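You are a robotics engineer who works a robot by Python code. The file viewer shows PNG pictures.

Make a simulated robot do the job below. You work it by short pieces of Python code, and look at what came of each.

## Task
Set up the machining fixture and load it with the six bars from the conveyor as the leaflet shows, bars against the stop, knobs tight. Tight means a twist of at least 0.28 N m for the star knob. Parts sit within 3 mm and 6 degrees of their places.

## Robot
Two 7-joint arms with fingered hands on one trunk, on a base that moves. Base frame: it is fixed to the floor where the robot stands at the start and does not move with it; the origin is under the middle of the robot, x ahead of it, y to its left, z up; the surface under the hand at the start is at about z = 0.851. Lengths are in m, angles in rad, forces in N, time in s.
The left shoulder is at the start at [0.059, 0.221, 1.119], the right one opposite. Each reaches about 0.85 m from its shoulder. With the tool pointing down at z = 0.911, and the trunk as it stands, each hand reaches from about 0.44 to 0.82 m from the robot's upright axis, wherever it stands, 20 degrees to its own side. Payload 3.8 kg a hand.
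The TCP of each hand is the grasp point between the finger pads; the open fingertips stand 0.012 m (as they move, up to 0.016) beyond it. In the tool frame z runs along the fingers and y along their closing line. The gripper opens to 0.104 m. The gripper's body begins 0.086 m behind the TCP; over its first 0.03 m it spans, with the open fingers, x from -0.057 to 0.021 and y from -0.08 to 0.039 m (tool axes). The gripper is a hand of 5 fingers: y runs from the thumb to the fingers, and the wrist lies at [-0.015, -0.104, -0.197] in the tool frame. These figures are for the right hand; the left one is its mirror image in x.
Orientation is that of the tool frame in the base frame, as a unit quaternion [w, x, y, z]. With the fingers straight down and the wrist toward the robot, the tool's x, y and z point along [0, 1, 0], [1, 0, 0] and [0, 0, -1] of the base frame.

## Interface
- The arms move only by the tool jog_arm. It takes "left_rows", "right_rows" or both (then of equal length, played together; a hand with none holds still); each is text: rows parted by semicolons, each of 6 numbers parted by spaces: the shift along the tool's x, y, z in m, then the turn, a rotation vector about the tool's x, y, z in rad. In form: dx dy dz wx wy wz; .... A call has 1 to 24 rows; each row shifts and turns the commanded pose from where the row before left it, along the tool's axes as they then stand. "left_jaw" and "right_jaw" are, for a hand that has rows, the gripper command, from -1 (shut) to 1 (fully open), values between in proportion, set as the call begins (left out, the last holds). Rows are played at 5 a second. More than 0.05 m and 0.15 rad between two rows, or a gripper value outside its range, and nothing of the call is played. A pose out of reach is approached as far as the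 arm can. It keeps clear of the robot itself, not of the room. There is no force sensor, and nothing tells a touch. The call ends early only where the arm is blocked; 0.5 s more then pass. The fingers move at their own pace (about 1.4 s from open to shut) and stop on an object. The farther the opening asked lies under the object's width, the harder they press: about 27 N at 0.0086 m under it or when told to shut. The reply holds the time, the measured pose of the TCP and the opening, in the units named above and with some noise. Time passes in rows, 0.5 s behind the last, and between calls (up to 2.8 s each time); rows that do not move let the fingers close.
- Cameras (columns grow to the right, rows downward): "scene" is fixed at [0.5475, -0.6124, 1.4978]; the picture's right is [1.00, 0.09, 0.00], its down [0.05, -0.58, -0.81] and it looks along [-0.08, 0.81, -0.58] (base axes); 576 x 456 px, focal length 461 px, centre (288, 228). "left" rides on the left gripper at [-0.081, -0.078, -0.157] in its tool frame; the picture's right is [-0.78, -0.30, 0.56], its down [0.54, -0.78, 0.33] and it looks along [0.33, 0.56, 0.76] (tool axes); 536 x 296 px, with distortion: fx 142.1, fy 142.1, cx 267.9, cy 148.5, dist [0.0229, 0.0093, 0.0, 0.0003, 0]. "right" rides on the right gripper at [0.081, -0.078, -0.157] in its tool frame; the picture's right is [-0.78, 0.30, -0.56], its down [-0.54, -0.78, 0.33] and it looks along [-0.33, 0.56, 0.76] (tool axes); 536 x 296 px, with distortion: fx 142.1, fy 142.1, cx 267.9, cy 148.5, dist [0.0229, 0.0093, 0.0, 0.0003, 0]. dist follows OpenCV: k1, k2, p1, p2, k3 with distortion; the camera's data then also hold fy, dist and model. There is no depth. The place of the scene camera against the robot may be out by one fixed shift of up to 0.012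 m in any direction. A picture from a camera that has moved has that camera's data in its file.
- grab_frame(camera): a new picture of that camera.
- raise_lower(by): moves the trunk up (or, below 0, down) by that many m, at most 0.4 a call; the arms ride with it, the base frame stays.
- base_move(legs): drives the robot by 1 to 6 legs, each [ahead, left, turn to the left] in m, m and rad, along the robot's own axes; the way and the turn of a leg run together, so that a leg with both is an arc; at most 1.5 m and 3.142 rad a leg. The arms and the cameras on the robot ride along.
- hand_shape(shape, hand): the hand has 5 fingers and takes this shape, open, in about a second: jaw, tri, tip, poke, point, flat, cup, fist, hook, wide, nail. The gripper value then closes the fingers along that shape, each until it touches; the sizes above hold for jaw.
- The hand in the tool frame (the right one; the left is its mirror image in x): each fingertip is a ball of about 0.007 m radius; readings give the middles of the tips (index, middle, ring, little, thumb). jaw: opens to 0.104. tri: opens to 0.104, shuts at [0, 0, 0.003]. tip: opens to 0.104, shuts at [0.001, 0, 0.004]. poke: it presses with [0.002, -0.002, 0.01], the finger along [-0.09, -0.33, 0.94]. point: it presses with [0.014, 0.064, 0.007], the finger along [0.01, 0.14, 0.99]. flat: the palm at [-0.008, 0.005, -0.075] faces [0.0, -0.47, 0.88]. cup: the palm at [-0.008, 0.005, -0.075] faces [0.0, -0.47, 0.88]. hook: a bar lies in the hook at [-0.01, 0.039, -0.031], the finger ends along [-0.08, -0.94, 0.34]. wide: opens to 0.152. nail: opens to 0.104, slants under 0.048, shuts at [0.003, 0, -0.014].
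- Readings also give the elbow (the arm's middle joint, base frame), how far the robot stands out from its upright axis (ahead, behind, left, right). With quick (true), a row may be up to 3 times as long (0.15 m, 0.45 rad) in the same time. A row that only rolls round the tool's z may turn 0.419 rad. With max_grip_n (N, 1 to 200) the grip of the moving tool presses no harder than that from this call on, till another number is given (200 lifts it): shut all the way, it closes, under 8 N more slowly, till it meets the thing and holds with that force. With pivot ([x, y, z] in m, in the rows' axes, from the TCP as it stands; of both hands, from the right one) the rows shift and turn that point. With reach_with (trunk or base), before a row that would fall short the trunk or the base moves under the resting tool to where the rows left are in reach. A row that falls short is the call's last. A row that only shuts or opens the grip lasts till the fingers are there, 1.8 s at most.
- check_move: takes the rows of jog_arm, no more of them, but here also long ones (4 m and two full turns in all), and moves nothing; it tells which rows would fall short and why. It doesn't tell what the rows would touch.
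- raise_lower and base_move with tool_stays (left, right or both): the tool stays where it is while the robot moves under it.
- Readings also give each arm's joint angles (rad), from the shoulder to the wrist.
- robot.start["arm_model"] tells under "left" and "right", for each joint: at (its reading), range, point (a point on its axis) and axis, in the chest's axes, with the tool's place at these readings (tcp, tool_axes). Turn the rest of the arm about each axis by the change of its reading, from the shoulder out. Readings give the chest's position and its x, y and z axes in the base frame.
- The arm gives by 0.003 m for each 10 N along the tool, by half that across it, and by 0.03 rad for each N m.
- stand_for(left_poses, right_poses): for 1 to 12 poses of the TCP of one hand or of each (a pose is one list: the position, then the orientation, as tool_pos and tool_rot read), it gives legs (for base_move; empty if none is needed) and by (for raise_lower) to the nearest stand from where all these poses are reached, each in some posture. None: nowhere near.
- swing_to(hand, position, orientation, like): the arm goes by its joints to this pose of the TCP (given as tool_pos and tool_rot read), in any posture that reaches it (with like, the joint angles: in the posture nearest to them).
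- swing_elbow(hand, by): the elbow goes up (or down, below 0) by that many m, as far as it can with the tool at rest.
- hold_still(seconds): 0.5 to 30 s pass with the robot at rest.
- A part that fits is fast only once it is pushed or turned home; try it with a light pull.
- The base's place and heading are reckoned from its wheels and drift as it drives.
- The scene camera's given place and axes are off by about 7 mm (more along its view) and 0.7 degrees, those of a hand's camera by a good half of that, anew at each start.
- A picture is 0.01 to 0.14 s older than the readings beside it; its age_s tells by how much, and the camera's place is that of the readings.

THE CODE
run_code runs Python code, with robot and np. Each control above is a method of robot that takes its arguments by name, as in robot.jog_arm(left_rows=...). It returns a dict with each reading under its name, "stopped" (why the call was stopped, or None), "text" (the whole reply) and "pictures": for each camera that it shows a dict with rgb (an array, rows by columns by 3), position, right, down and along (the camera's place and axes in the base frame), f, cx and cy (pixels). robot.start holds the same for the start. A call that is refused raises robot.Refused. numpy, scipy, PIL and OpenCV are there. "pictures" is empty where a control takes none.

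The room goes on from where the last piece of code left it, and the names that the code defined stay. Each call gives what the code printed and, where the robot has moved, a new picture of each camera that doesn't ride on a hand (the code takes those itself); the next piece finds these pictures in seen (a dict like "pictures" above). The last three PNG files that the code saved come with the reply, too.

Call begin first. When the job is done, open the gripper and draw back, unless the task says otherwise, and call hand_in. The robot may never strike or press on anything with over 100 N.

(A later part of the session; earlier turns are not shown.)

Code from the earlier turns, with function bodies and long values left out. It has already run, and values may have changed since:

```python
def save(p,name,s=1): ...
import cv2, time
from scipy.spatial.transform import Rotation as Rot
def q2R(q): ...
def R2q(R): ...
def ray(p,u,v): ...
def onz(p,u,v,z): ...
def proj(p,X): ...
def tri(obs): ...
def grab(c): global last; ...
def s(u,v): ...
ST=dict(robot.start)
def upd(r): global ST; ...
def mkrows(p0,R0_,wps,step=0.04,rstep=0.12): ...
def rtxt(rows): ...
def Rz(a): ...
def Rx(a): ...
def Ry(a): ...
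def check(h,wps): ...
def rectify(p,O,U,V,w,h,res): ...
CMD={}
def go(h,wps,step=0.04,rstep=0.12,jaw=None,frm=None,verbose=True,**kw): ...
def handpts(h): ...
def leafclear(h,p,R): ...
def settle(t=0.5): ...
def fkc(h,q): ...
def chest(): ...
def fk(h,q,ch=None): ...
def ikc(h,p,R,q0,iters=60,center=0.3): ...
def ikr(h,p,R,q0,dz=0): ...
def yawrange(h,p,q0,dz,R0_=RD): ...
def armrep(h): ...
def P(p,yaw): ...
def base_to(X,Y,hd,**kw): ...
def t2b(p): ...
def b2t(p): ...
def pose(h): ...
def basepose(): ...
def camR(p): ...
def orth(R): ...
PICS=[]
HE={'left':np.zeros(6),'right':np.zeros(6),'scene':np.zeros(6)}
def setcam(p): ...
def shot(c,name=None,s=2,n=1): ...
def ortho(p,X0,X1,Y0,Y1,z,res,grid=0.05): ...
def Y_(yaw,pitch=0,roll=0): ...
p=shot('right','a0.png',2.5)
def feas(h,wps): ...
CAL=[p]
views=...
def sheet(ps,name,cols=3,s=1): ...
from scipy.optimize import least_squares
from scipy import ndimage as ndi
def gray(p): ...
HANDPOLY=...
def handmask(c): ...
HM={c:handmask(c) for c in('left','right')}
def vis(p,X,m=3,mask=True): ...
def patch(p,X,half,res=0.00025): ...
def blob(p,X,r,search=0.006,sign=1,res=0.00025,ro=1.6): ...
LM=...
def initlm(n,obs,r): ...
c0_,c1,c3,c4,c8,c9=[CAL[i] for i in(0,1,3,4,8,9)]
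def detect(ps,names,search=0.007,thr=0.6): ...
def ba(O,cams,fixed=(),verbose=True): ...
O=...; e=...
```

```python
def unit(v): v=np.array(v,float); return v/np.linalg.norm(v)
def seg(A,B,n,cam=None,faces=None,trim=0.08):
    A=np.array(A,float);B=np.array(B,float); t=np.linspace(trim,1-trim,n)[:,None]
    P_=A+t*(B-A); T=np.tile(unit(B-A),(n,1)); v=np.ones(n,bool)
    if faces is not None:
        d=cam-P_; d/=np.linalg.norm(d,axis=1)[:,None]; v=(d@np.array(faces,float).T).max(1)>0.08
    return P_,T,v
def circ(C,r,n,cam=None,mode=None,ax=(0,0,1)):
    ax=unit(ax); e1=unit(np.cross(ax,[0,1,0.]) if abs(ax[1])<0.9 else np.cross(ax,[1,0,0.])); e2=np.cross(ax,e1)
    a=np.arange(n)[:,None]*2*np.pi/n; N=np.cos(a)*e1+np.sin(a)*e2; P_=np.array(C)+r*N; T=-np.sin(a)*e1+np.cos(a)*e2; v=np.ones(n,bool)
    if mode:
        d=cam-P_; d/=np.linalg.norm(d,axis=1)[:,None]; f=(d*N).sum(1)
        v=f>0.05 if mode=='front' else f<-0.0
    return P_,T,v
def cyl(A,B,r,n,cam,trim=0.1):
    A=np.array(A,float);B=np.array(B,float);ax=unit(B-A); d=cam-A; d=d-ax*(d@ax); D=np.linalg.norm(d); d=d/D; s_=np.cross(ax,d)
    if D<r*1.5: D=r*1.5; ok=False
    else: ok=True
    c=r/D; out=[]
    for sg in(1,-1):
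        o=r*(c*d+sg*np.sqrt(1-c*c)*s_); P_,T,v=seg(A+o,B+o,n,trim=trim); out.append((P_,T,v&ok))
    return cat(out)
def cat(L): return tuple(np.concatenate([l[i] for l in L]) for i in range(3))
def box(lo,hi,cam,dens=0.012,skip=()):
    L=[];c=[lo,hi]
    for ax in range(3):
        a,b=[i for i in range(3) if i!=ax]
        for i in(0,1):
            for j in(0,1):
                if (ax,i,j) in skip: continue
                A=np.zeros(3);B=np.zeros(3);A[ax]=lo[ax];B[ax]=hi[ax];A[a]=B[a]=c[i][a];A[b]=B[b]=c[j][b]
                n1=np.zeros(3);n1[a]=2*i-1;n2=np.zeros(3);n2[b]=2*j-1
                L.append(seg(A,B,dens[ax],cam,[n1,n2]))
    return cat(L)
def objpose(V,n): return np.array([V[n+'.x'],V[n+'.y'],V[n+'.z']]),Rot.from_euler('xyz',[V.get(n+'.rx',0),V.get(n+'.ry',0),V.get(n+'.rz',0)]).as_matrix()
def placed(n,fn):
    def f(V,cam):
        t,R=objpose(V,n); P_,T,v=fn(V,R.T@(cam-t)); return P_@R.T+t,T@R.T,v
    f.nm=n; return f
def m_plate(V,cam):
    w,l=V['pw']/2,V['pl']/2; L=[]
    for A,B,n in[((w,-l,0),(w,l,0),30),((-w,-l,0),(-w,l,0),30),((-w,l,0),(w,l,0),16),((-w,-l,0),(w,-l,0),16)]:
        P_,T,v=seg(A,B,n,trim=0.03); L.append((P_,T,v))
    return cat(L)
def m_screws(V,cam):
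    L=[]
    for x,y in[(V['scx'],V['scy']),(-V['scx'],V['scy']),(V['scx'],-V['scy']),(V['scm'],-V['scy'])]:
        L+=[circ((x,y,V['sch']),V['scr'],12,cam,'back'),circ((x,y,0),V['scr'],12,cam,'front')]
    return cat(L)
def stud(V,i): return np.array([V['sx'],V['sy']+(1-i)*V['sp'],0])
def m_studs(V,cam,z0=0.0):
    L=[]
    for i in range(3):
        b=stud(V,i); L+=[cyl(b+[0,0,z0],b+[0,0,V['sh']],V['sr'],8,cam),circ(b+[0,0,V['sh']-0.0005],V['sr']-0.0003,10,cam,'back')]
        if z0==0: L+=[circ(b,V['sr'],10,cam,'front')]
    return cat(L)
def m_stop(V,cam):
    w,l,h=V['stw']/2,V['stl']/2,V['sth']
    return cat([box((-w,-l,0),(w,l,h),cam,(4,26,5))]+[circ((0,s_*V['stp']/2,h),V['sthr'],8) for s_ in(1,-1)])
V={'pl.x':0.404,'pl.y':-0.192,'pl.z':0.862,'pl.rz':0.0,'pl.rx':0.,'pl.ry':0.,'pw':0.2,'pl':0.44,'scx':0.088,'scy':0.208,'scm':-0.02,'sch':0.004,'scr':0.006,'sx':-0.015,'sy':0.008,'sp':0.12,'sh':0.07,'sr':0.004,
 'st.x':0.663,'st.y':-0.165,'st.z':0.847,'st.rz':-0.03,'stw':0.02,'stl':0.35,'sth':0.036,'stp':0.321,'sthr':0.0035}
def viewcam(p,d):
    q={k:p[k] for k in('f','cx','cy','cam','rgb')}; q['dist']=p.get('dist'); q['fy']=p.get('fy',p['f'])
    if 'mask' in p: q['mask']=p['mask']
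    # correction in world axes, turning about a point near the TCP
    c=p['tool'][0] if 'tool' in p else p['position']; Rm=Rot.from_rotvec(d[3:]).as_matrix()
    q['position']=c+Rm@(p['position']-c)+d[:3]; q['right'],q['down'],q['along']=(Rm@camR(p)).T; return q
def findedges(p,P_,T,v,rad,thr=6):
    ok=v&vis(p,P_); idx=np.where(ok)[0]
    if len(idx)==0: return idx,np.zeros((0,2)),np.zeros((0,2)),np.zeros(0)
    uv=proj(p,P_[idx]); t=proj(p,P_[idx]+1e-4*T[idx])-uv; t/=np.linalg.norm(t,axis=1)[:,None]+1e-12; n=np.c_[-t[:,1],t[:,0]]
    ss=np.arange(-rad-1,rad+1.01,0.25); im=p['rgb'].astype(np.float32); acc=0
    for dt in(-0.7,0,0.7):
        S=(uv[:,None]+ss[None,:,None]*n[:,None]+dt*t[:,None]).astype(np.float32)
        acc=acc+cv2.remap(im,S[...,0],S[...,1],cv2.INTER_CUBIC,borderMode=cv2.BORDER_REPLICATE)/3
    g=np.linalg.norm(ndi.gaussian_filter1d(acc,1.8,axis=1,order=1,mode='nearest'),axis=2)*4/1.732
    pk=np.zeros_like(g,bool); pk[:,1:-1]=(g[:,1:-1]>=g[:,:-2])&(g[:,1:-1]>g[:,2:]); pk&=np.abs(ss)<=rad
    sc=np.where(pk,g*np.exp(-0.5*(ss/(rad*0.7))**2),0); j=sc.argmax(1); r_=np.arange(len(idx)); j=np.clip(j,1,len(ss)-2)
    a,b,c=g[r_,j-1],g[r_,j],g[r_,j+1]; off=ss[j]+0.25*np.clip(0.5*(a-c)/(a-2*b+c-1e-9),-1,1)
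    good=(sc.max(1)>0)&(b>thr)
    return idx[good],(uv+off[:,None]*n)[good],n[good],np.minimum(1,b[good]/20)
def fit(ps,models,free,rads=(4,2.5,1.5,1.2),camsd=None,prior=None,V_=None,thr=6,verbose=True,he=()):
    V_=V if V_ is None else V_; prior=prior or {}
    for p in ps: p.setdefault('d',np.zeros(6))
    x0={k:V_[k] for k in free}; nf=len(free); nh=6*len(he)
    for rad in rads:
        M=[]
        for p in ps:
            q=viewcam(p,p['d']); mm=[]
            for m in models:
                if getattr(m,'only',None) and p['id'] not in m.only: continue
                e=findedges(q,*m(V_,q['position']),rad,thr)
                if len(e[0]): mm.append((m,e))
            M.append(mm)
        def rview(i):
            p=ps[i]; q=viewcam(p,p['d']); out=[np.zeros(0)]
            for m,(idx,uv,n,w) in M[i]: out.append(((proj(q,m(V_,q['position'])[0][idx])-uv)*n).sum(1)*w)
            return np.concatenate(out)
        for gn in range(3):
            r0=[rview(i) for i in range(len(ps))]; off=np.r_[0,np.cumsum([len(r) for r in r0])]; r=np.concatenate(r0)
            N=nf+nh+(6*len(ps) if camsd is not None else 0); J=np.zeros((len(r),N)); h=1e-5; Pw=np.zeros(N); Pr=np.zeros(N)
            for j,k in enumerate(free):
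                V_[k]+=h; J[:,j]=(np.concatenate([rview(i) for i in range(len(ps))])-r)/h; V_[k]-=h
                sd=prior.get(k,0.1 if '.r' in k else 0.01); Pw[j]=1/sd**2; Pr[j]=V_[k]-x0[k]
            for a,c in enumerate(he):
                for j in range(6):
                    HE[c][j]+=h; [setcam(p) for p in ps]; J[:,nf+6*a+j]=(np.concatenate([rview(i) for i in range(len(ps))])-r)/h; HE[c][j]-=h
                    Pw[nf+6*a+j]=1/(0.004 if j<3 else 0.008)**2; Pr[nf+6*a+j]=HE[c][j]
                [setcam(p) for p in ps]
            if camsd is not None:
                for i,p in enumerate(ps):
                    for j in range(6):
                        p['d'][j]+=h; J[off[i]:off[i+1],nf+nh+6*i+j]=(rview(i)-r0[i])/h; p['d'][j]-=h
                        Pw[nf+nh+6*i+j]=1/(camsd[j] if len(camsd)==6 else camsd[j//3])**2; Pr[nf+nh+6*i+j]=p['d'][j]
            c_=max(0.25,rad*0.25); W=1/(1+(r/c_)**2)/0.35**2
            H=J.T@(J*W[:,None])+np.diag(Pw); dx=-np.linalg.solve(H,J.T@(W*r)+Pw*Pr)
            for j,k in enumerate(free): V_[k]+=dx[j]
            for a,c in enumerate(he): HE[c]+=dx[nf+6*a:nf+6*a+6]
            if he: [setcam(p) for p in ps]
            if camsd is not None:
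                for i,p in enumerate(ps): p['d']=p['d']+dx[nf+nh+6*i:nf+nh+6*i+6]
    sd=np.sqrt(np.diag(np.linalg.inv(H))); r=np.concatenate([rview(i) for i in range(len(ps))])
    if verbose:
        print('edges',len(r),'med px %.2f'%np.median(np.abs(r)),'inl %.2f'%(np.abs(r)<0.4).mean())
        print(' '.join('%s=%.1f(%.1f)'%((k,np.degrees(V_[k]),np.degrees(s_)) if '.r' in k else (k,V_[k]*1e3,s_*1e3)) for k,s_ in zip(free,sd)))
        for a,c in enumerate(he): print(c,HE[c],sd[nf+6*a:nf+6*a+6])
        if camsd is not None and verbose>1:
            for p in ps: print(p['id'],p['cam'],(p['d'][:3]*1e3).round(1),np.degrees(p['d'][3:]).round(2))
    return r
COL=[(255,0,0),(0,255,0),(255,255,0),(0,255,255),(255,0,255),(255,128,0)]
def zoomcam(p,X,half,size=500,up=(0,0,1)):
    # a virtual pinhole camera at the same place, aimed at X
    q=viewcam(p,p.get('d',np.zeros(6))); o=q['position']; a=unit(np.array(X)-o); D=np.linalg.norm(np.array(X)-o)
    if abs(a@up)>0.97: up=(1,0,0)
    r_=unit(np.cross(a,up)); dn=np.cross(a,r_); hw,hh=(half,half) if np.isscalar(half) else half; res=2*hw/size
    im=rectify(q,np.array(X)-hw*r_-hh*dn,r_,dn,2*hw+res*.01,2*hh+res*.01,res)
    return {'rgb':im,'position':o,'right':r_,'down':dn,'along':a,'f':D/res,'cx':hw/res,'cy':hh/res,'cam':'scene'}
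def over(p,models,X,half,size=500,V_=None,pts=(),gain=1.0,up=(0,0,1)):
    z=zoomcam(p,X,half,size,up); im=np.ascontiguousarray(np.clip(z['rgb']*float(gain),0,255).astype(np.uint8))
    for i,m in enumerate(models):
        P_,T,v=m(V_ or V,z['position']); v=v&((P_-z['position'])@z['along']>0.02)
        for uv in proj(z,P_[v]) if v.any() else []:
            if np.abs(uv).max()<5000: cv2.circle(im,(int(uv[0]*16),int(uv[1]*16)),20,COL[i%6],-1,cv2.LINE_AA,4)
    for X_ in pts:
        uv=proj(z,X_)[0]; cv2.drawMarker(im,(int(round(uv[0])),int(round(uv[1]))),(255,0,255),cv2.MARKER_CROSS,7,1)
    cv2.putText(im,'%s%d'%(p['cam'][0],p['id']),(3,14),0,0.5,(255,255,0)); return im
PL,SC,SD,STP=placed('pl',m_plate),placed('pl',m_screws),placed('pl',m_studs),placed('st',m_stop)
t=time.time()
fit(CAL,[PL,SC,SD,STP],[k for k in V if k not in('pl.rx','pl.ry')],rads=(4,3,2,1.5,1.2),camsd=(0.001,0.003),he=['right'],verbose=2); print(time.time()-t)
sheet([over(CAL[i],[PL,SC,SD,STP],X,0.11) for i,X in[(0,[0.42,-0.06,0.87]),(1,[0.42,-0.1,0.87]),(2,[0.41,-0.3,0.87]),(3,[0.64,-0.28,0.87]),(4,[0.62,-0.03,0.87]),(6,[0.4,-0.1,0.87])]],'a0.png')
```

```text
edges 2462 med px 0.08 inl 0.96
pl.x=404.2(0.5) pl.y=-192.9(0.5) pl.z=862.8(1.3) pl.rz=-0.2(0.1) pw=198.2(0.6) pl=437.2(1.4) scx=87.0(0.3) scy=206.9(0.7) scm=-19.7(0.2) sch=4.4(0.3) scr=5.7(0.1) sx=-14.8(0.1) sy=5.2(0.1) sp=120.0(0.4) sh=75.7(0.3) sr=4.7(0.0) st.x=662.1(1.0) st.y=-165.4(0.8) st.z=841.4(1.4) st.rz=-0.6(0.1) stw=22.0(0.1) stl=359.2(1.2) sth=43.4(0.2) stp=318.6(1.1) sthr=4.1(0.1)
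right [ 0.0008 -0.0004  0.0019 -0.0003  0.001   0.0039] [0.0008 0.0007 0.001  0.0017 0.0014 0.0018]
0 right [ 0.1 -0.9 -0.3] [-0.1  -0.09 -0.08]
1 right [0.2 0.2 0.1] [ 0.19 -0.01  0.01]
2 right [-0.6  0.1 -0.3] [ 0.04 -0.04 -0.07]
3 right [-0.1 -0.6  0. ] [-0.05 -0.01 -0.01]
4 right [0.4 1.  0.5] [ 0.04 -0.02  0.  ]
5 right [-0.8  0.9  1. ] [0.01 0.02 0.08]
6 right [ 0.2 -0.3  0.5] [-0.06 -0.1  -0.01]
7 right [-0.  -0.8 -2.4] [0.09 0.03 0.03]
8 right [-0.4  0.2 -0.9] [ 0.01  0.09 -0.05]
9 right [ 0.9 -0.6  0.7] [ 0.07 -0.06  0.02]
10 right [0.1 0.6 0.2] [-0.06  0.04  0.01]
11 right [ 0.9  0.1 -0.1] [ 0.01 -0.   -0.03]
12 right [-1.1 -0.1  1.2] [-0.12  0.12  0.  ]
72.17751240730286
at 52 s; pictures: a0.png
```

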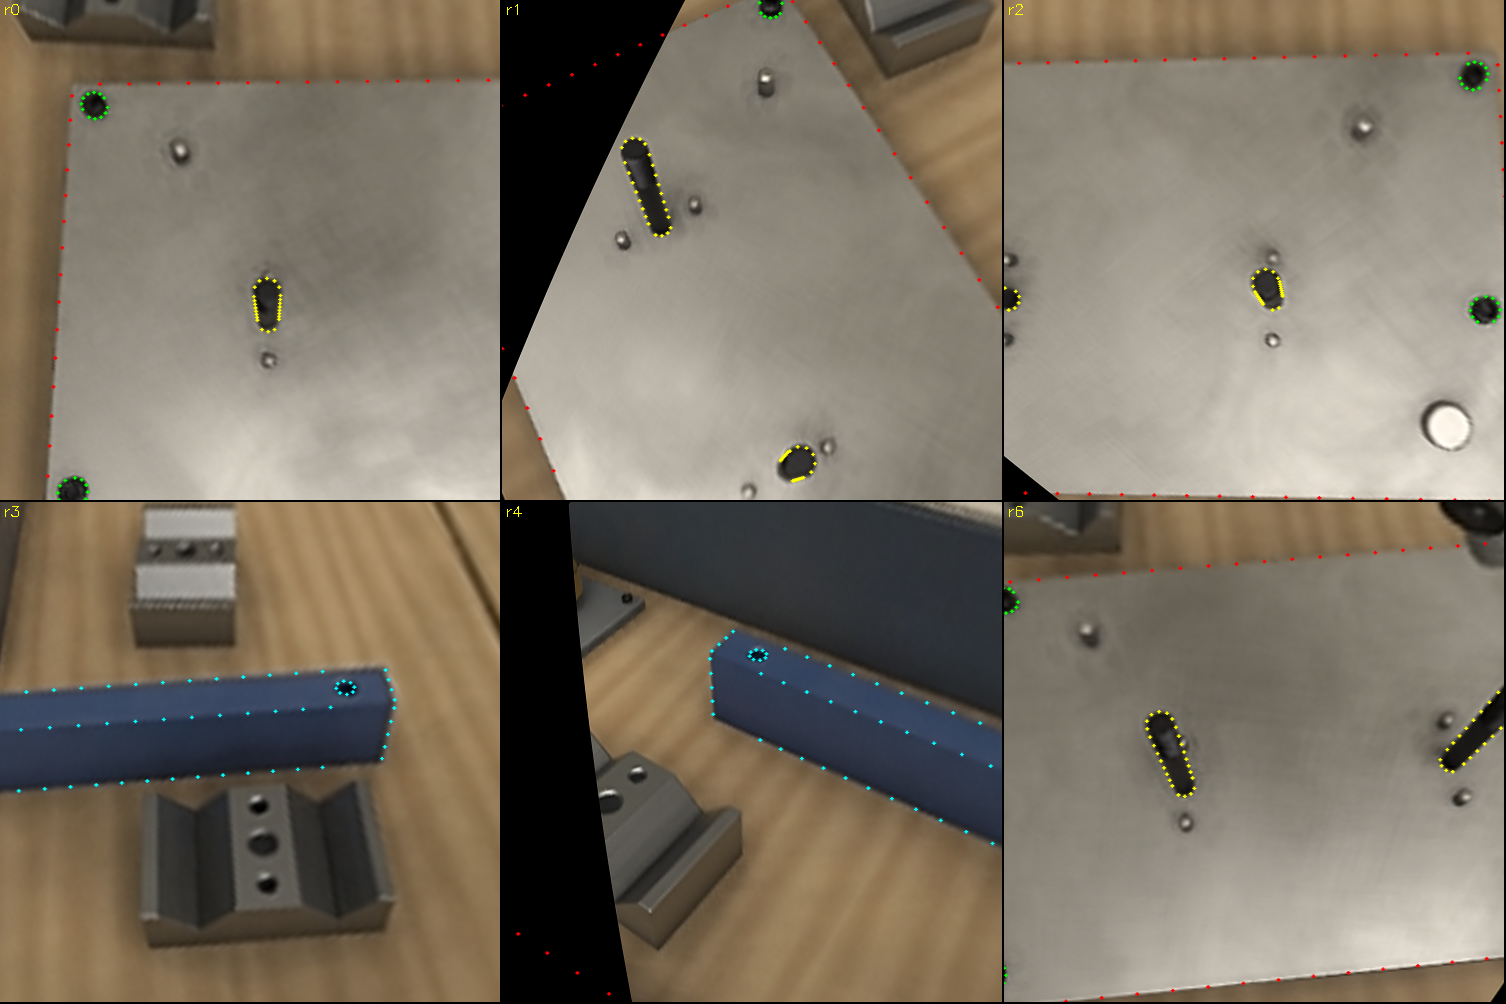

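```python
class Track(dict):
    def __init__(s,d): super().__init__(d); s.used=set()
    def __getitem__(s,k): s.used.add(k); return super().__getitem__(k)
    def get(s,k,d=None): s.used.add(k); return super().get(k,d)
def fit(ps,models,free,rads=(4,2.5,1.5,1.2),camsd=None,prior=None,V_=None,thr=6,verbose=True,he=(),gn=2):
    V_=V if V_ is None else V_; prior=prior or {}
    for p in ps: p.setdefault('d',np.zeros(6))
    for k in free: V_.setdefault(k,0.0)
    x0={k:V_[k] for k in free}; nf=len(free); nh=6*len(he); N=nf+nh+(6*len(ps) if camsd is not None else 0); h=1e-5
    uses={}
    for m in models:
        t_=Track(V_); m(t_,ps[0]['position']); uses[m]=[j for j,k in enumerate(free) if k in t_.used]
    for rad in rads:
        M=[]
        for i,p in enumerate(ps):
            q=viewcam(p,p['d'])
            for m in models:
                if getattr(m,'only',None) and p['id'] not in m.only: continue
                V_['_p']=p
                e=findedges(q,*m(V_,q['position']),rad,thr)
                if len(e[0]): M.append((i,m,e))
        for g_ in range(gn):
            Js=[];rs=[]
            for i,m,(idx,uv,n,w) in M:
                p=ps[i]; q=viewcam(p,p['d']); V_['_p']=p; P_=m(V_,q['position'])[0][idx]; u0=proj(q,P_); r=((u0-uv)*n).sum(1)*w
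                G=np.stack([((proj(q,P_+h*e)-u0)*n).sum(1)*w/h for e in np.eye(3)],1); J=np.zeros((len(r),N))
                for j in uses[m]:
                    k=free[j]; V_[k]+=h; J[:,j]=((m(V_,q['position'])[0][idx]-P_)*G).sum(1)/h; V_[k]-=h
                if p['cam'] in he:
                    a=nf+6*list(he).index(p['cam']); Rc=camR(q); J[:,a:a+3]=-G@Rc; J[:,a+3:a+6]=-np.cross(P_-q['position'],G)@Rc
                if camsd is not None:
                    a=nf+nh+6*i; c=(p['tool'][0] if 'tool' in p else p['position'])+p['d'][:3]; J[:,a:a+3]=-G; J[:,a+3:a+6]=-np.cross(P_-c,G)
                Js.append(J);rs.append(r)
            J=np.vstack(Js); r=np.concatenate(rs); Pw=np.zeros(N);Pr=np.zeros(N)
            for j,k in enumerate(free): Pw[j]=1/prior.get(k,0.1 if '.r' in k else 0.01)**2; Pr[j]=V_[k]-x0[k]
            for a,c in enumerate(he): Pw[nf+6*a:nf+6*a+6]=1/np.array([.005]*3+[.01]*3)**2; Pr[nf+6*a:nf+6*a+6]=HE[c]
            if camsd is not None:
                for i,p in enumerate(ps):
                    a=nf+nh+6*i; sd=p.get('sd',camsd); sd=np.array(sd if len(sd)==6 else [sd[0]]*3+[sd[1]]*3); Pw[a:a+6]=1/sd**2; Pr[a:a+6]=p['d']
            c_=max(0.25,rad*0.25); W=1/(1+(r/c_)**2)/0.35**2
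            H=J.T@(J*W[:,None])+np.diag(Pw); dx=-np.linalg.solve(H,J.T@(W*r)+Pw*Pr); r=r+J@dx
            for j,k in enumerate(free): V_[k]+=dx[j]
            for a,c in enumerate(he): HE[c]=HE[c]+dx[nf+6*a:nf+6*a+6]
            if he: [setcam(p) for p in PICS]
            if camsd is not None:
                for i,p in enumerate(ps): p['d']=p['d']+dx[nf+nh+6*i:nf+nh+6*i+6]
    sd=np.sqrt(np.diag(np.linalg.inv(H))); V_.pop('_p',None)
    if verbose:
        print('edges',len(r),'med px %.2f'%np.median(np.abs(r)),'inl %.2f'%(np.abs(r)<0.4).mean(),'|',' '.join('%s=%.1f(%.1f)'%((k,np.degrees(V_[k]),np.degrees(s_)) if '.r' in k else (k,V_[k]*1e3,s_*1e3)) for k,s_ in zip(free,sd)))
        for a,c in enumerate(he): print(c,HE[c],sd[nf+6*a:nf+6*a+6])
        if camsd is not None and verbose>1:
            for p in ps: print(p['id'],p['cam'],(p['d'][:3]*1e3).round(1),np.degrees(p['d'][3:]).round(2))
    return r
def prism(prof,w,cam,nx=5,ne=None,occl=True):
    # profile in (y,z), counter-clockwise seen from +x; extruded along x by +-w
    prof=np.array(prof,float); n=len(prof); L=[]; Ns=[]
    for i in range(n):
        d=prof[(i+1)%n]-prof[i]; Ns.append(unit([0,d[1],-d[0]]))
    for i in range(n):
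        a,b=prof[i],prof[(i+1)%n]
        L.append(seg((-w,*a),(w,*a),nx,cam,[Ns[i-1],Ns[i]],trim=0.12))
        if ne[i]:
            for s_ in(1,-1): L.append(seg((s_*w,*a),(s_*w,*b),ne[i],cam,[(s_,0,0),Ns[i]],trim=0.25 if ne[i]<4 else 0.1))
    P_,T,v=cat(L)
    if occl:
        from matplotlib.path import Path
        d=cam-P_; d/=np.linalg.norm(d,axis=1)[:,None]; S=P_[:,None]+d[:,None]*np.arange(0.002,0.06,0.002)[None,:,None]
        ins=Path(prof).contains_points(S[...,1:].reshape(-1,2)).reshape(S.shape[:2])&(np.abs(S[...,0])<w-1e-4)
        v=v&(ins.sum(1)<2)
    return P_,T,v
try:
    import matplotlib; print('mpl ok')
except Exception as ex:
    print('no mpl')
def inpoly(prof,Q):
    x,y=Q[:,0:1],Q[:,1:2]; a=prof;b=np.roll(prof,-1,0)
    return (((a[:,1]>y)!=(b[:,1]>y))&(x<(b[:,0]-a[:,0])*(y-a[:,1])/(b[:,1]-a[:,1]+1e-15)+a[:,0])).sum(1)%2==1
def prism(prof,w,cam,nx=5,ne=None):
    prof=np.array(prof,float); n=len(prof); L=[]; Ns=[]
    for i in range(n):
        d=prof[(i+1)%n]-prof[i]; Ns.append(unit([0,d[1],-d[0]]))
    for i in range(n):
        a,b=prof[i],prof[(i+1)%n]
        L.append(seg((-w,*a),(w,*a),nx,cam,[Ns[i-1],Ns[i]],trim=0.15))
        if ne[i]:
            for s_ in(1,-1): L.append(seg((s_*w,*a),(s_*w,*b),ne[i],cam,[(s_,0,0),Ns[i]],trim=0.25 if ne[i]<4 else 0.1))
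    P_,T,v=cat(L)
    d=cam-P_; d/=np.linalg.norm(d,axis=1)[:,None]; S=P_[:,None]+d[:,None]*np.arange(0.002,0.05,0.003)[None,:,None]
    ins=inpoly(prof,S[...,1:].reshape(-1,2)).reshape(S.shape[:2])&(np.abs(S[...,0])<w-1e-4)
    return P_,T,v&(ins.sum(1)<1)
def m_vb(V,cam):
    l,H,yo,yv,yi,d=V['vl']/2,V['vh'],V['vyo'],V['vyv'],V['vyi'],V['vd']
    prof=[(-l,0),(l,0),(l,H),(yo,H),(yv,H-d),(yi,H),(-yi,H),(-yv,H-d),(-yo,H),(-l,H)]
    L=[prism(prof,V['vw']/2,cam,5,[10,3,0,3,3,3,3,3,0,3])]
    if cam[2]>H: L+=[circ((0,0,H),V['vhr'],10),circ((V['vdx'],0,H),V['vdr'],8),circ((-V['vdx'],0,H),V['vdr'],8)]
    else: L+=[circ((0,0,0),V['vhr'],10),circ((V['vdx'],0,0),V['vdr'],8),circ((-V['vdx'],0,0),V['vdr'],8)]
    return cat(L)
V.update(vl=0.094,vh=0.027,vyo=0.044,vyv=0.027,vyi=0.011,vd=0.014,vw=0.052,vhr=0.0057,vdr=0.0035,vdx=0.018)
for n,(x,y,a) in dict(vA=(0.5655,0.007,-3),vB=(0.591,-0.2795,-3),vC=(0.786,-0.260,-87)).items(): V.update({n+'.x':x,n+'.y':y,n+'.z':0.8415,n+'.rz':np.radians(a)})
VA,VB,VC=[placed(n,m_vb) for n in('vA','vB','vC')]
t=time.time()
fit(CAL,[VA,VB,VC],[n+k for n in('vA','vB','vC') for k in('.x','.y','.rz')],rads=(4,2.5))
fit(CAL,[VA,VB,VC],[n+k for n in('vA','vB','vC') for k in('.x','.y','.z','.rz')]+'vl vh vyo vyv vyi vd vw vhr vdr vdx'.split(),rads=(2.5,2,1.5,1.2)); print(time.time()-t)
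sheet([over(CAL[i],[VA,VB,VC],objpose(V,n)[0]+[0,0,0.015],0.06,size=400,gain=1.5) for i,n in[(1,'vA'),(12,'vA'),(9,'vB'),(3,'vC')]]+[over(CAL[i],[],X,0.03,size=400) for i,X in[(1,[0.467,-0.026,0.868]),(1,[0.389,-0.068,0.868]),(2,[0.335,-0.38,0.868]),(11,[0.467,-0.026,0.868])]],'a0.png',cols=4)
```

```text
no mpl
edges 2986 med px 0.59 inl 0.35 | vA.x=564.8(0.1) vA.y=6.7(0.0) vA.rz=-2.8(0.1) vB.x=592.7(0.1) vB.y=-280.1(0.0) vB.rz=-2.3(0.1) vC.x=787.7(0.1) vC.y=-259.6(0.1) vC.rz=-94.6(0.1)
edges 2863 med px 0.17 inl 0.85 | vA.x=563.8(0.1) vA.y=5.4(0.1) vA.z=840.9(0.2) vA.rz=-4.0(0.1) vB.x=593.0(0.1) vB.y=-279.8(0.1) vB.z=841.2(0.2) vB.rz=-1.5(0.1) vC.x=789.4(0.3) vC.y=-259.2(0.1) vC.z=839.8(0.3) vC.rz=-96.0(0.1) vl=96.1(0.1) vh=29.2(0.1) vyo=41.8(0.1) vyv=26.9(0.1) vyi=12.3(0.1) vd=13.5(0.1) vw=55.7(0.1) vhr=5.4(0.1) vdr=3.2(0.0) vdx=18.0(0.1)
31.60121989250183
at 52 s; pictures: a0.png
```

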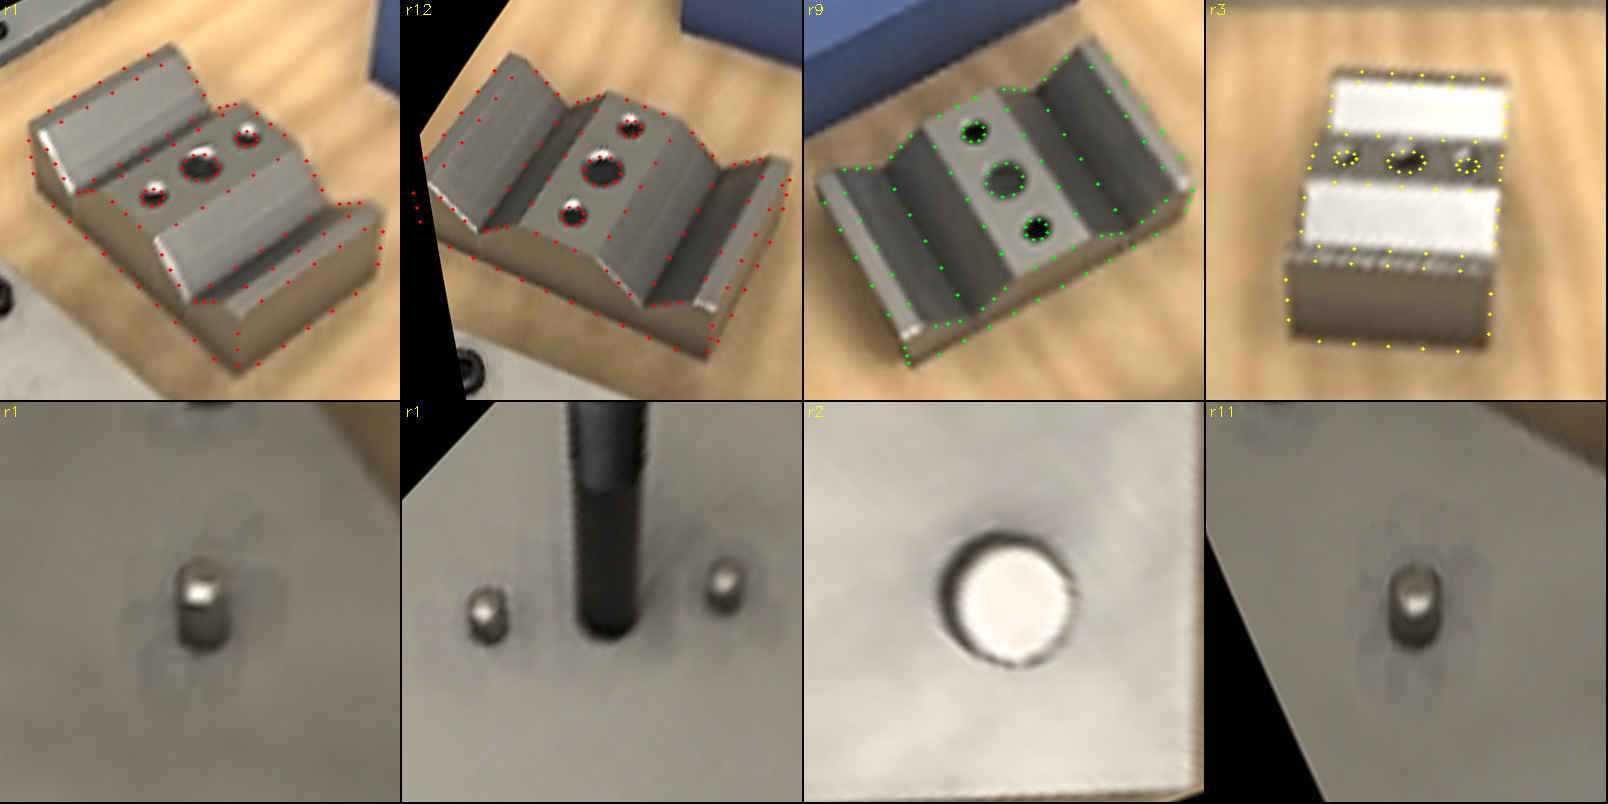

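```python
def dome(C,r,cam,n=10):
    C=np.array(C,float); P_,T,v=circ(C,r,n,ax=cam-C); return P_,T,P_[:,2]>C[2]+1e-4
def pin(b,r,h,cam):
    b=np.array(b,float); return cat([cyl(b,b+[0,0,h-r],r,3,cam,trim=0.2),circ(b,r,10,cam,'front'),dome(b+[0,0,h-r],r,cam)])
def m_pins(V,cam): return cat([pin((V['px'],V['py']+s_*V['pp']/2,0),V['pr'],V['ph'],cam) for s_ in(1,-1)])
def m_dowels(V,cam): return cat([pin(stud(V,i)+[s_*0.018,0,0],V['dr'],V['dh'],cam) for i in range(3) for s_ in(1,-1)])
def m_post(V,cam):
    b=np.array([V['ox'],V['oy'],0]); return cat([circ(b,V['or'],16,cam,'front'),circ(b+[0,0,V['oh']],V['or']-0.0007,16)])
V.update(px=0.064,py=0.0052,pp=0.3195,pr=0.004,ph=0.014,dr=0.003,dh=0.009,ox=-0.069,oy=-0.185,oh=0.008); V['or']=0.0095
PN,DW,PO=placed('pl',m_pins),placed('pl',m_dowels),placed('pl',m_post)
fit(CAL,[PN,DW,PO],'px py pp pr ph dr dh ox oy or oh'.split(),rads=(3,2,1.5,1.2),thr=5)
S2=shot('scene',n=4)
fit([S2],[PL,SC,SD,STP,VA,VB,VC],[],rads=(8,6,4,3,2,1.5),he=['scene'])
sheet([over(CAL[i],[PN,DW,PO],X,0.03,size=300) for i,X in[(1,[0.467,-0.026,0.868]),(1,[0.389,-0.068,0.868]),(2,[0.335,-0.38,0.868]),(2,[0.467,-0.35,0.868])]],'a0.png',cols=4)
save(over(S2,[PL,SC,SD,STP,VA,VB,VC,PN,PO],[0.52,-0.22,0.87],(0.33,0.25),size=1000),'a1.png')
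go('right',([0.48,-0.2,1.0],Y_(0))); settle(); print(pose('right')[0])
for d in [(0,0,0),(0.002,0,0),(0.001,0,0),(-0.001,0,0),(-0.001,0,0),(0,0.002,0),(0,-0.001,0),(0,0,-0.002),(0,0,0.001),(0,0,-0.02),(0,0,0.02)]:
    p0,R0_=pose('right'); upd(robot.jog_arm(right_rows=rtxt([np.r_[R0_.T@np.array(d),0,0,0]]))); p1=pose('right')[0]; settle(); print(np.array(d)*1e3,((p1-p0)*1e3).round(1),((pose('right')[0]-p0)*1e3).round(1),ST['chest position'])
```

```text
edges 974 med px 0.17 inl 0.77 | px=61.8(0.1) py=5.0(0.1) pp=319.9(0.2) pr=3.8(0.1) ph=11.9(0.3) dr=2.9(0.0) dh=4.7(0.2) ox=-68.2(0.1) oy=-187.5(0.2) or=8.9(0.1) oh=9.1(0.3)
edges 646 med px 0.14 inl 0.83 | 
scene [ 0.0018 -0.0013  0.0104 -0.0007 -0.0068  0.0026] [0.0005 0.0006 0.0003 0.0006 0.0005 0.0004]
right t=53.5 pos [ 0.4791 -0.2006  0.9993] err mm [-0.9 -0.6 -0.7] rot err deg [ 0.28  0.19 -0.24] gap 0.1034 q [ 2.32  0.45 -2.02  1.71 -1.72  1.11 -1.82]
[ 0.4803 -0.2014  0.9981]
[0. 0. 0.] [0.  0.1 0. ] [0.1 0.2 0. ] [-0.0056, -0.1853, 1.1245]
[2. 0. 0.] [3.1 0.2 0. ] [ 2.8  0.4 -0.1] [-0.0056, -0.1853, 1.1245]
[1. 0. 0.] [1.4 0.3 1.9] [1.3 0.5 1.7] [-0.0056, -0.1853, 1.1245]
[-1.  0.  0.] [-2.8 -0.6  0.6] [-2.6 -0.5  0.1] [-0.0057, -0.1853, 1.1245]
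[-1.  0.  0.] [0. 0. 0.] [0. 0. 0.] [-0.0056, -0.1853, 1.1245]
[0. 2. 0.] [-0.1  1.4  0.8] [0.1 1.5 0.4] [-0.0056, -0.1853, 1.1245]
[ 0. -1.  0.] [ 0.6 -0.1 -1.7] [ 0.6 -0.1 -1.8] [-0.0056, -0.1853, 1.1245]
[ 0.  0. -2.] [-0.8  0.4 -2.7] [-0.7  0.4 -2.5] [-0.0056, -0.1853, 1.1245]
[0. 0. 1.] [-0.1  0.3  2.8] [0.1 0.3 2.3] [-0.0056, -0.1853, 1.1245]
[  0.   0. -20.] [  1.3   1.  -20.4] [  1.    1.1 -20. ] [-0.0055, -0.1852, 1.1244]
[ 0.  0. 20.] [-1.8  0.6 20.7] [-1.7  0.7 20.3] [-0.0057, -0.1853, 1.1245]
at 66 s; pictures: scene, a0.png, a1.png
```

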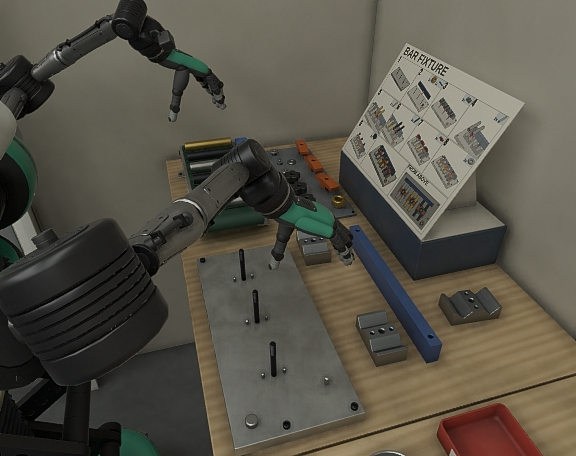

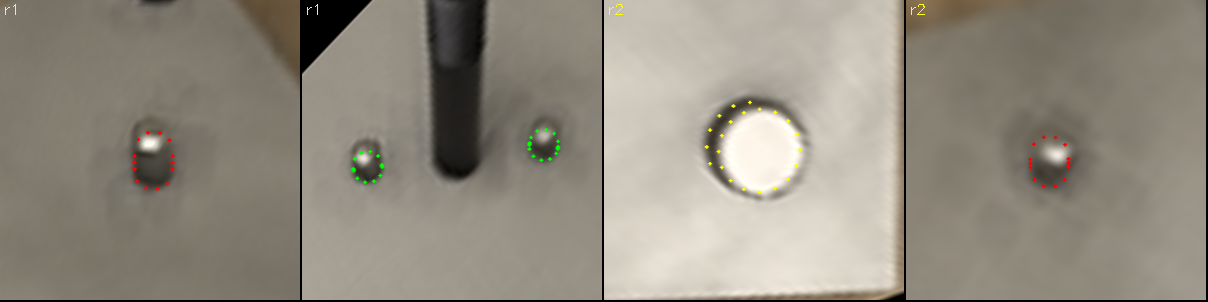

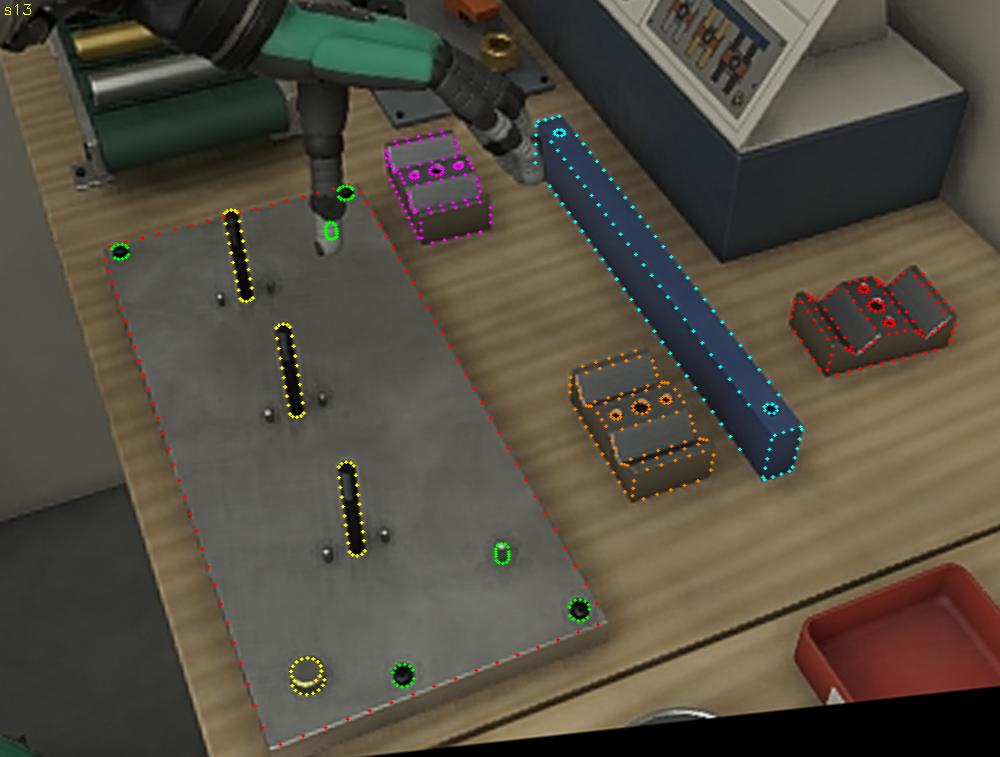

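```python
V.update(ph=0.0155,dh=0.008,oh=0.008); V['or']=0.01
p00,R00=pose('right'); cum=np.zeros(3); q00=np.array(ST['right_joint angles'])
seq=[(0.001,0,0)]*5+[(-0.001,0,0)]*5+[(0,0,-0.002)]*5+[(0,0,0.01)]+[(0,0.001,0)]*4+[(0,-0.004,0)]+[(0,0,0)]*2
for d in seq:
    upd(robot.jog_arm(right_rows=rtxt([np.r_[R00.T@np.array(d),0,0,0]]))); cum+=d
    p1,R1=pose('right'); print(np.array(d)*1e3,'err',((p1-p00-cum)*1e3).round(1),np.degrees(Rot.from_matrix(R1@R00.T).as_rotvec()).round(2),((np.array(ST['right_joint angles'])-q00)*1e3).round(0),ST['clock'])
```

```text
[1. 0. 0.] err [ 0.9 -0.8 -0.1] [0. 0. 0.] [-2.  0.  0. -5.  0.  0. -4.] 66.0
[1. 0. 0.] err [ 0.2 -2.  -0.4] [0. 0. 0.] [-2.  1.  0. -7.  0. -1. -9.] 66.5
[1. 0. 0.] err [ 1.4 -2.3 -1.5] [0. 0. 0.] [ -3.   0.   0. -12.   0.  -3. -13.] 66.8
[1. 0. 0.] err [-0.2 -3.1  0.5] [0. 0. 0.] [ -5.   0.   2. -17.   2.  -3. -16.] 67.2
[1. 0. 0.] err [ 1.6 -1.9 -1.2] [0. 0. 0.] [ -7.  -2.   0. -23.   2.  -5. -20.] 67.6
[-1.  0.  0.] err [ 2.2 -1.8 -0.5] [0. 0. 0.] [ -5.  -2.   2. -21.   2.  -3. -18.] 68.1
[-1.  0.  0.] err [ 1.7 -1.8 -0.3] [0. 0. 0.] [ -5.   1.   2. -14.   0.  -3. -13.] 68.5
[-1.  0.  0.] err [ 2.5 -1.4  0. ] [0. 0. 0.] [ -3.   1.   2. -12.   2.  -1. -13.] 68.9
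[-1.  0.  0.] err [ 1.9 -2.   0.1] [0. 0. 0.] [-2.  5.  2. -2. -2.  0. -6.] 69.4
[-1.  0.  0.] err [ 1.  -2.9 -0.9] [0. 0. 0.] [ 0.  8.  2.  4. -4.  0. -4.] 69.9
[ 0.  0. -2.] err [ 1.2 -3.   0.5] [0. 0. 0.] [-2.  8.  0.  4. -5. -1. -2.] 70.5
[ 0.  0. -2.] err [ 1.3 -4.2 -1.5] [0. 0. 0.] [ -5.   1. -17.   5.  -9. -17.   7.] 71.1
[ 0.  0. -2.] err [ 1.4 -2.  -2.2] [0. 0. 0.] [ -9.   1. -19.   4. -14. -19.  10.] 71.8
[ 0.  0. -2.] err [ 2.3 -2.5 -2.2] [0. 0. 0.] [-10.   0. -19.   4. -16. -21.  12.] 72.4
[ 0.  0. -2.] err [ 2.8 -1.4  0.4] [0. 0. 0.] [-12.   0. -21.   7. -19. -22.  17.] 72.9
[ 0.  0. 10.] err [ 0.1 -4.1  1.7] [0. 0. 0.] [ 4.  7. -7.  5.  0. -5.  0.] 73.5
[0. 1. 0.] err [ 0.6 -2.3  0.8] [0. 0. 0.] [ 0.  1. -7.  0.  0. -7. -2.] 73.9
[0. 1. 0.] err [ 0.6 -3.3 -0.3] [0. 0. 0.] [-2. -2. -5. -2.  0. -5.  1.] 74.6
[0. 1. 0.] err [ 1.1 -1.9  0.2] [0. 0. 0.] [-2. -6. -5. -7.  2. -5.  0.] 75.2
[0. 1. 0.] err [ 1.2 -3.   0. ] [0. 0. 0.] [-2. -7. -5. -7.  2. -5.  0.] 75.5
[ 0. -4.  0.] err [ 0.1 -2.  -0.8] [0. 0. 0.] [-2.  1. -7.  0. -2. -7.  0.] 76.1
[0. 0. 0.] err [ 0.  -1.7 -0.7] [0. 0. 0.] [-2.  1. -7.  0. -2. -7.  0.] 76.3
[0. 0. 0.] err [ 0.1 -1.9 -0.6] [0. 0. 0.] [-2.  1. -7.  0. -2. -7.  0.] 76.6
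at 77 s; pictures: scene
```

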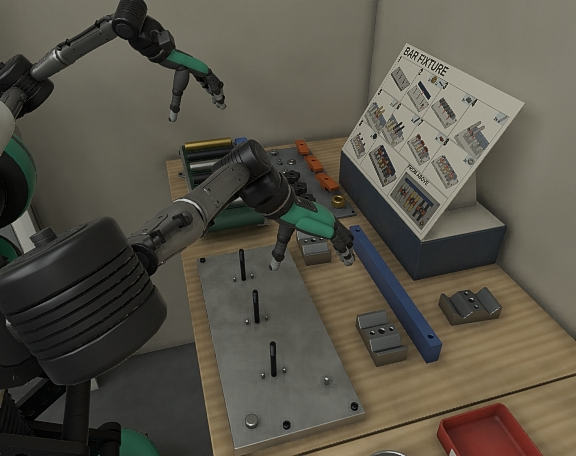

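```python
p00,R00=pose('right'); cum=np.zeros(3); TS=[]
seq=[(0,0,0)]+[(0.001,0,0)]*4+[(-0.001,0,0)]*3+[(0,0,-0.002)]*4+[(0,0.001,0)]*3+[(0,0,0.008)]
for d in seq:
    upd(robot.jog_arm(right_rows=rtxt([np.r_[R00.T@np.array(d),0,0,0],np.zeros(6)]))); cum+=d; settle()
    p=shot('right',n=2); TS.append((p,cum.copy()))
t=time.time()
fit([x[0] for x in TS],[PL,SC,SD,STP],[],rads=(3,1.5),camsd=(0.003,0.005)); print(time.time()-t)
b0=None
for p,c in TS:
    rd=p['tool'][0]; tr=rd+p['d'][:3]
    if b0 is None: b0=(rd,tr,camR(p),camR(viewcam(p,p['d'])))
    print(c*1e3,'read-cmd',((rd-b0[0]-c)*1e3).round(1),'true-cmd',((tr-b0[1]-c)*1e3).round(1),'d',(p['d'][:3]*1e3).round(1),np.degrees(Rot.from_matrix(camR(p)@b0[2].T).as_rotvec()).round(2),np.degrees(Rot.from_matrix(camR(viewcam(p,p['d']))@b0[3].T).as_rotvec()).round(2))
```

```text
edges 3336 med px 0.07 inl 0.95 | 
1.74043869972229
[0. 0. 0.] read-cmd [0. 0. 0.] true-cmd [0. 0. 0.] d [ 0.3 -0.  -0. ] [0. 0. 0.] [0. 0. 0.]
[1. 0. 0.] read-cmd [2.7 0.4 0.8] true-cmd [2.  1.3 1.5] d [-0.5  0.8  0.7] [-0.05  0.13  0.06] [-0.02 -0.   -0.01]
[2. 0. 0.] read-cmd [ 2.3 -0.2 -0.9] true-cmd [ 2.4  0.6 -0. ] d [0.4 0.8 0.8] [ 0.    0.06 -0.11] [-0.04 -0.02 -0.01]
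[3. 0. 0.] read-cmd [ 2.8 -0.7  0.3] true-cmd [ 1.7 -1.   0.1] d [-0.7 -0.3 -0.3] [ 0.02 -0.04  0.03] [-0.02 -0.03  0.  ]
[4. 0. 0.] read-cmd [ 2.3 -0.4  0.7] true-cmd [3.9 1.1 1.2] d [1.8 1.5 0.5] [-0.04  0.04 -0.06] [-0.04 -0.01 -0.  ]
[3. 0. 0.] read-cmd [ 0.8 -0.7  0.1] true-cmd [ 1.4  0.4 -0.7] d [ 0.8  1.1 -0.9] [-0.07  0.11 -0.05] [-0.03 -0.   -0.01]
[2. 0. 0.] read-cmd [1.9 0.3 0.3] true-cmd [1.3 1.9 1.3] d [-0.3  1.6  1. ] [-0.01 -0.   -0.01] [-0.03 -0.   -0.01]
[1. 0. 0.] read-cmd [ 0.8  0.2 -1.2] true-cmd [ 0.7  0.4 -1.3] d [ 0.1  0.1 -0.1] [ 0.02 -0.01 -0.06] [-0.03 -0.01 -0.01]
[ 1.  0. -2.] read-cmd [1.4 0.2 0.8] true-cmd [0.3 1.  0.6] d [-0.8  0.7 -0.2] [ 0.02 -0.07 -0.1 ] [-0.03 -0.02 -0.01]
[ 1.  0. -4.] read-cmd [-0.3 -0.1  0.8] true-cmd [-0.9 -0.1  1.3] d [-0.3 -0.   0.5] [ 0.1   0.07 -0.08] [-0.02  0.   -0.02]
[ 1.  0. -6.] read-cmd [ 0.9 -0.4 -0.7] true-cmd [ 0.5 -0.3  0.4] d [-0.1  0.1  1.1] [-0.    0.08 -0.08] [-0.02 -0.02 -0.  ]
[ 1.  0. -8.] read-cmd [ 1.6 -0.3  0.7] true-cmd [1.6 0.4 1.2] d [0.3 0.6 0.4] [-0.02  0.06 -0.  ] [-0.03 -0.01 -0.  ]
[ 1.  1. -8.] read-cmd [-0.1 -0.5  1.2] true-cmd [-0.4 -0.4  0.2] d [-0.  0. -1.] [-0.07  0.03 -0.02] [-0.01 -0.04 -0.  ]
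[ 1.  2. -8.] read-cmd [ 2.3 -1.9 -1.1] true-cmd [ 2.  -1.1 -0.5] d [0.  0.8 0.6] [-0.09  0.13 -0.02] [-0.01  0.   -0.01]
[ 1.  3. -8.] read-cmd [ 1.3 -2.1  0.5] true-cmd [ 0.8 -1.4  1.6] d [-0.2  0.7  1.1] [ 0.02  0.03 -0.02] [-0.02 -0.02 -0.01]
[1. 3. 0.] read-cmd [2.2 0.4 1.2] true-cmd [ 1.4 -0.4  1. ] d [-0.6 -0.9 -0.3] [-0.1   0.07 -0.02] [-0.01 -0.04 -0.  ]
at 94 s; pictures: scene
```

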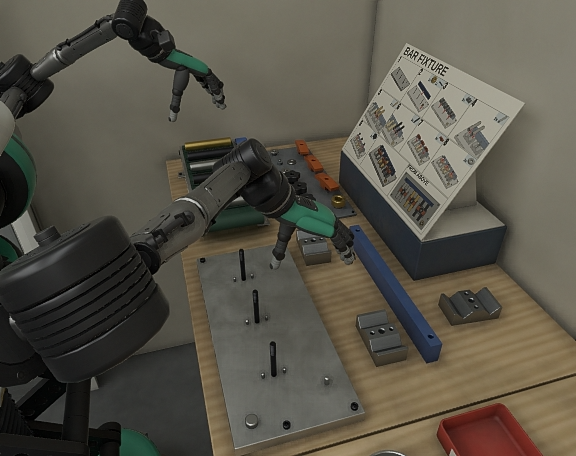

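```python
def trial(seq):
    p00,R00=pose('right'); cum=np.zeros(3); TS=[(shot('right',n=2),cum.copy(),'start')]
    for ds in seq:
        t0=ST['clock']
        upd(robot.jog_arm(right_rows=rtxt([np.r_[R00.T@np.array(d),0,0,0] for d in ds]))); cum+=np.sum(ds,0); dt=ST['clock']-t0; settle()
        TS.append((shot('right',n=2),cum.copy(),'%d rows %.1fs'%(len(ds),dt)))
    fit([x[0] for x in TS],[PL,SC,SD,STP],[],rads=(3,1.5),camsd=(0.003,0.005))
    b0=None
    for p,c,tx in TS:
        rd=p['tool'][0]; tr=rd+p['d'][:3]
        if b0 is None: b0=(rd,tr)
        print(c*1e3,tx,'read-cmd',((rd-b0[0]-c)*1e3).round(1),'true-cmd',((tr-b0[1]-c)*1e3).round(1))
trial([[(0,0,0)],[(0.0001,0,0)],[(0.0001,0,0)],[(0.0002,0,0)],[(0.0002,0,0)],[(0.0004,0,0)],[(0.0004,0,0)],[(0.0002,0,0)]*10,[(-0.0002,0,0)]*10,[(0,0,-0.0004)]*10,[(0,0,0.0004)]*10,[(0,0,-0.00005)]*20,[(0,0,0.00005)]*20,[(0,0,0)]*5])
```

```text
edges 3134 med px 0.07 inl 0.96 | 
[0. 0. 0.] start read-cmd [0. 0. 0.] true-cmd [0. 0. 0.]
[0. 0. 0.] 1 rows 0.3s read-cmd [-0.  -0.1 -0.1] true-cmd [-0.  -0.2 -0.1]
[0.1 0.  0. ] 1 rows 0.3s read-cmd [-0.  -0.1 -0.1] true-cmd [ 0.  -0.2 -0.1]
[0.2 0.  0. ] 1 rows 0.3s read-cmd [-0.1 -0.1 -0.1] true-cmd [-0.1 -0.2 -0.1]
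[0.4 0.  0. ] 1 rows 0.3s read-cmd [-0.4 -0.1 -0.1] true-cmd [-0.4 -0.2 -0.1]
[0.6 0.  0. ] 1 rows 0.3s read-cmd [-0.5 -0.1 -0.1] true-cmd [-0.5 -0.2 -0.1]
[1. 0. 0.] 1 rows 0.3s read-cmd [-0.9 -0.1 -0.1] true-cmd [-0.9 -0.2 -0.1]
[1.4 0.  0. ] 1 rows 0.4s read-cmd [-0.1 -1.9 -1.3] true-cmd [ 0.3 -0.1 -1.3]
[3.4 0.  0. ] 10 rows 2.5s read-cmd [-0.7 -0.2 -0.8] true-cmd [-0.3  0.6 -1.3]
[1.4 0.  0. ] 10 rows 2.4s read-cmd [ 0.2 -0.9 -0.4] true-cmd [ 0.8  0.1 -0.6]
[ 1.4  0.  -4. ] 10 rows 2.5s read-cmd [-0.7 -0.8 -1.1] true-cmd [ 0.4 -0.5 -1.3]
[1.4 0.  0. ] 10 rows 2.3s read-cmd [-0.5 -2.4 -1.1] true-cmd [ 0.4 -1.6 -1.1]
[ 1.4  0.  -1. ] 20 rows 4.3s read-cmd [-0.3 -1.1 -2.4] true-cmd [ 1.4 -0.1 -2.6]
[1.4 0.  0. ] 20 rows 4.1s read-cmd [-0.2 -0.4 -0.2] true-cmd [0.9 1.2 0.6]
[1.4 0.  0. ] 5 rows 1.1s read-cmd [-0.2 -0.4 -0.2] true-cmd [0.9 1.3 0.6]
at 122 s; pictures: scene
```

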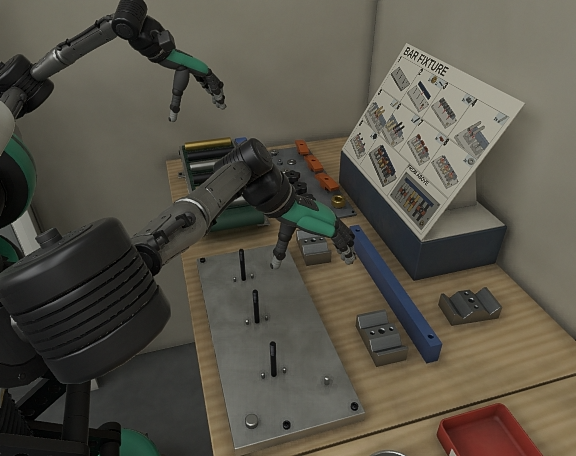

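```python
def rvec(R): return Rot.from_matrix(R).as_rotvec()
def rexp(w): return Rot.from_rotvec(w).as_matrix()
def cmd(h):
    if h not in CMD: CMD[h]=pose(h)
    return CMD[h]
def go(h,wps,step=0.04,rstep=0.12,jaw=None,verbose=True,alpha=0.3,**kw):
    if isinstance(wps,tuple): wps=[wps]
    p,R=cmd(h); rows=mkrows(p,R,wps,step,rstep); short=False
    for i in range(0,len(rows),24):
        a={h+'_rows':rtxt(rows[i:i+24])}
        if jaw is not None: a[h+'_jaw']=jaw
        a.update(kw); r=upd(robot.jog_arm(**a))
        extra=[l for l in r['text'].split('\n') if ':' not in l or 'short' in l or 'block' in l]
        if extra: print('  !!',extra); short=True
        if r.get('stopped') or short: break
    p2,R2=pose(h); pt,Rt=wps[-1]; pt=np.array(pt,float); e=p2-pt; w=rvec(R2@Rt.T)
    if r.get('stopped') or short: CMD[h]=(p2,R2)
    else: CMD[h]=(pt+alpha*e,rexp(alpha*w)@Rt)
    if verbose: print(h[0],'t=%.0f'%ST['clock'],'pos',p2,'err',(e*1000).round(1),'rot',np.degrees(w).round(2),'gap',ST[h+'_finger_gap'],'q',np.array(ST[h+'_joint angles']).round(2))
    return r
def check(h,wps):
    p,R=pose(h); rows=mkrows(p,R,wps,step=0.2,rstep=0.5)
    return robot.check_move(**{h+'_rows':rtxt(rows)})['text']
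def chestrep(): print('chest',b2t(ST['chest position']),'pitch',np.degrees(np.arcsin(-ST['chest axes'][0][2])).round(1),'travel',ST['trunk travel left (down, up)'],'out',ST['stands out'])
CMD.clear()
go('right',([0.50,-0.2,1.08],Y_(0))); chestrep()
print(check('right',[([0.662,-0.165,0.95],Y_(0)),([0.662,-0.165,0.868],Y_(0))])[:300])
r=upd(robot.raise_lower(by=-0.08)); CMD.clear(); chestrep(); print(pose('right')[0],pose('left')[0])
print(check('right',[([0.662,-0.165,0.95],Y_(0)),([0.662,-0.165,0.868],Y_(0))])[:300])
armrep('right');armrep('left')
```

```text
r t=123 pos [ 0.4978 -0.1999  1.0808] err [-2.2  0.1  0.8] rot [-0.09 -0.06 -0.08] gap 0.1034 q [ 2.39  0.42 -1.93  1.54 -1.57  1.22 -2.  ]
chest [-0.0734 -0.1704  1.1234] pitch 10.1 travel [-0.198, 0.259] out [0.669, 0.38, 0.574, 0.388]
right hand would fall short: row 2, 3 (row 2: the arm is stretched; short by 0.011 m and 0.0 rad; the last pose is in reach with the trunk moved by -0.15 m; with reach_with the robot looks for a place from which the rows are in reach)
right fingertips at the last pose, as now bent (base frame): [[0.
chest [-0.0419 -0.1704  1.0373] pitch 16.8 travel [-0.118, 0.339] out [0.669, 0.38, 0.578, 0.401]
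[ 0.499  -0.1999  1.0017] [0.3609 0.203  1.0415]
every row is in reach
right fingertips at the last pose, as now bent (base frame): [[0.726, 0.123, 0.861], [0.734, 0.107, 0.86], [0.74, 0.091, 0.864], [0.744, 0.077, 0.883], [0.62, 0.073, 0.863]]
right elbow [ 0.25  -0.505  1.127] wrist [ 0.393 -0.217  1.198] tcp [ 0.498 -0.202  1.001]
left elbow [0.016 0.338 1.082] wrist [0.257 0.178 1.239] tcp [0.36  0.202 1.043]
at 125 s; pictures: scene
```

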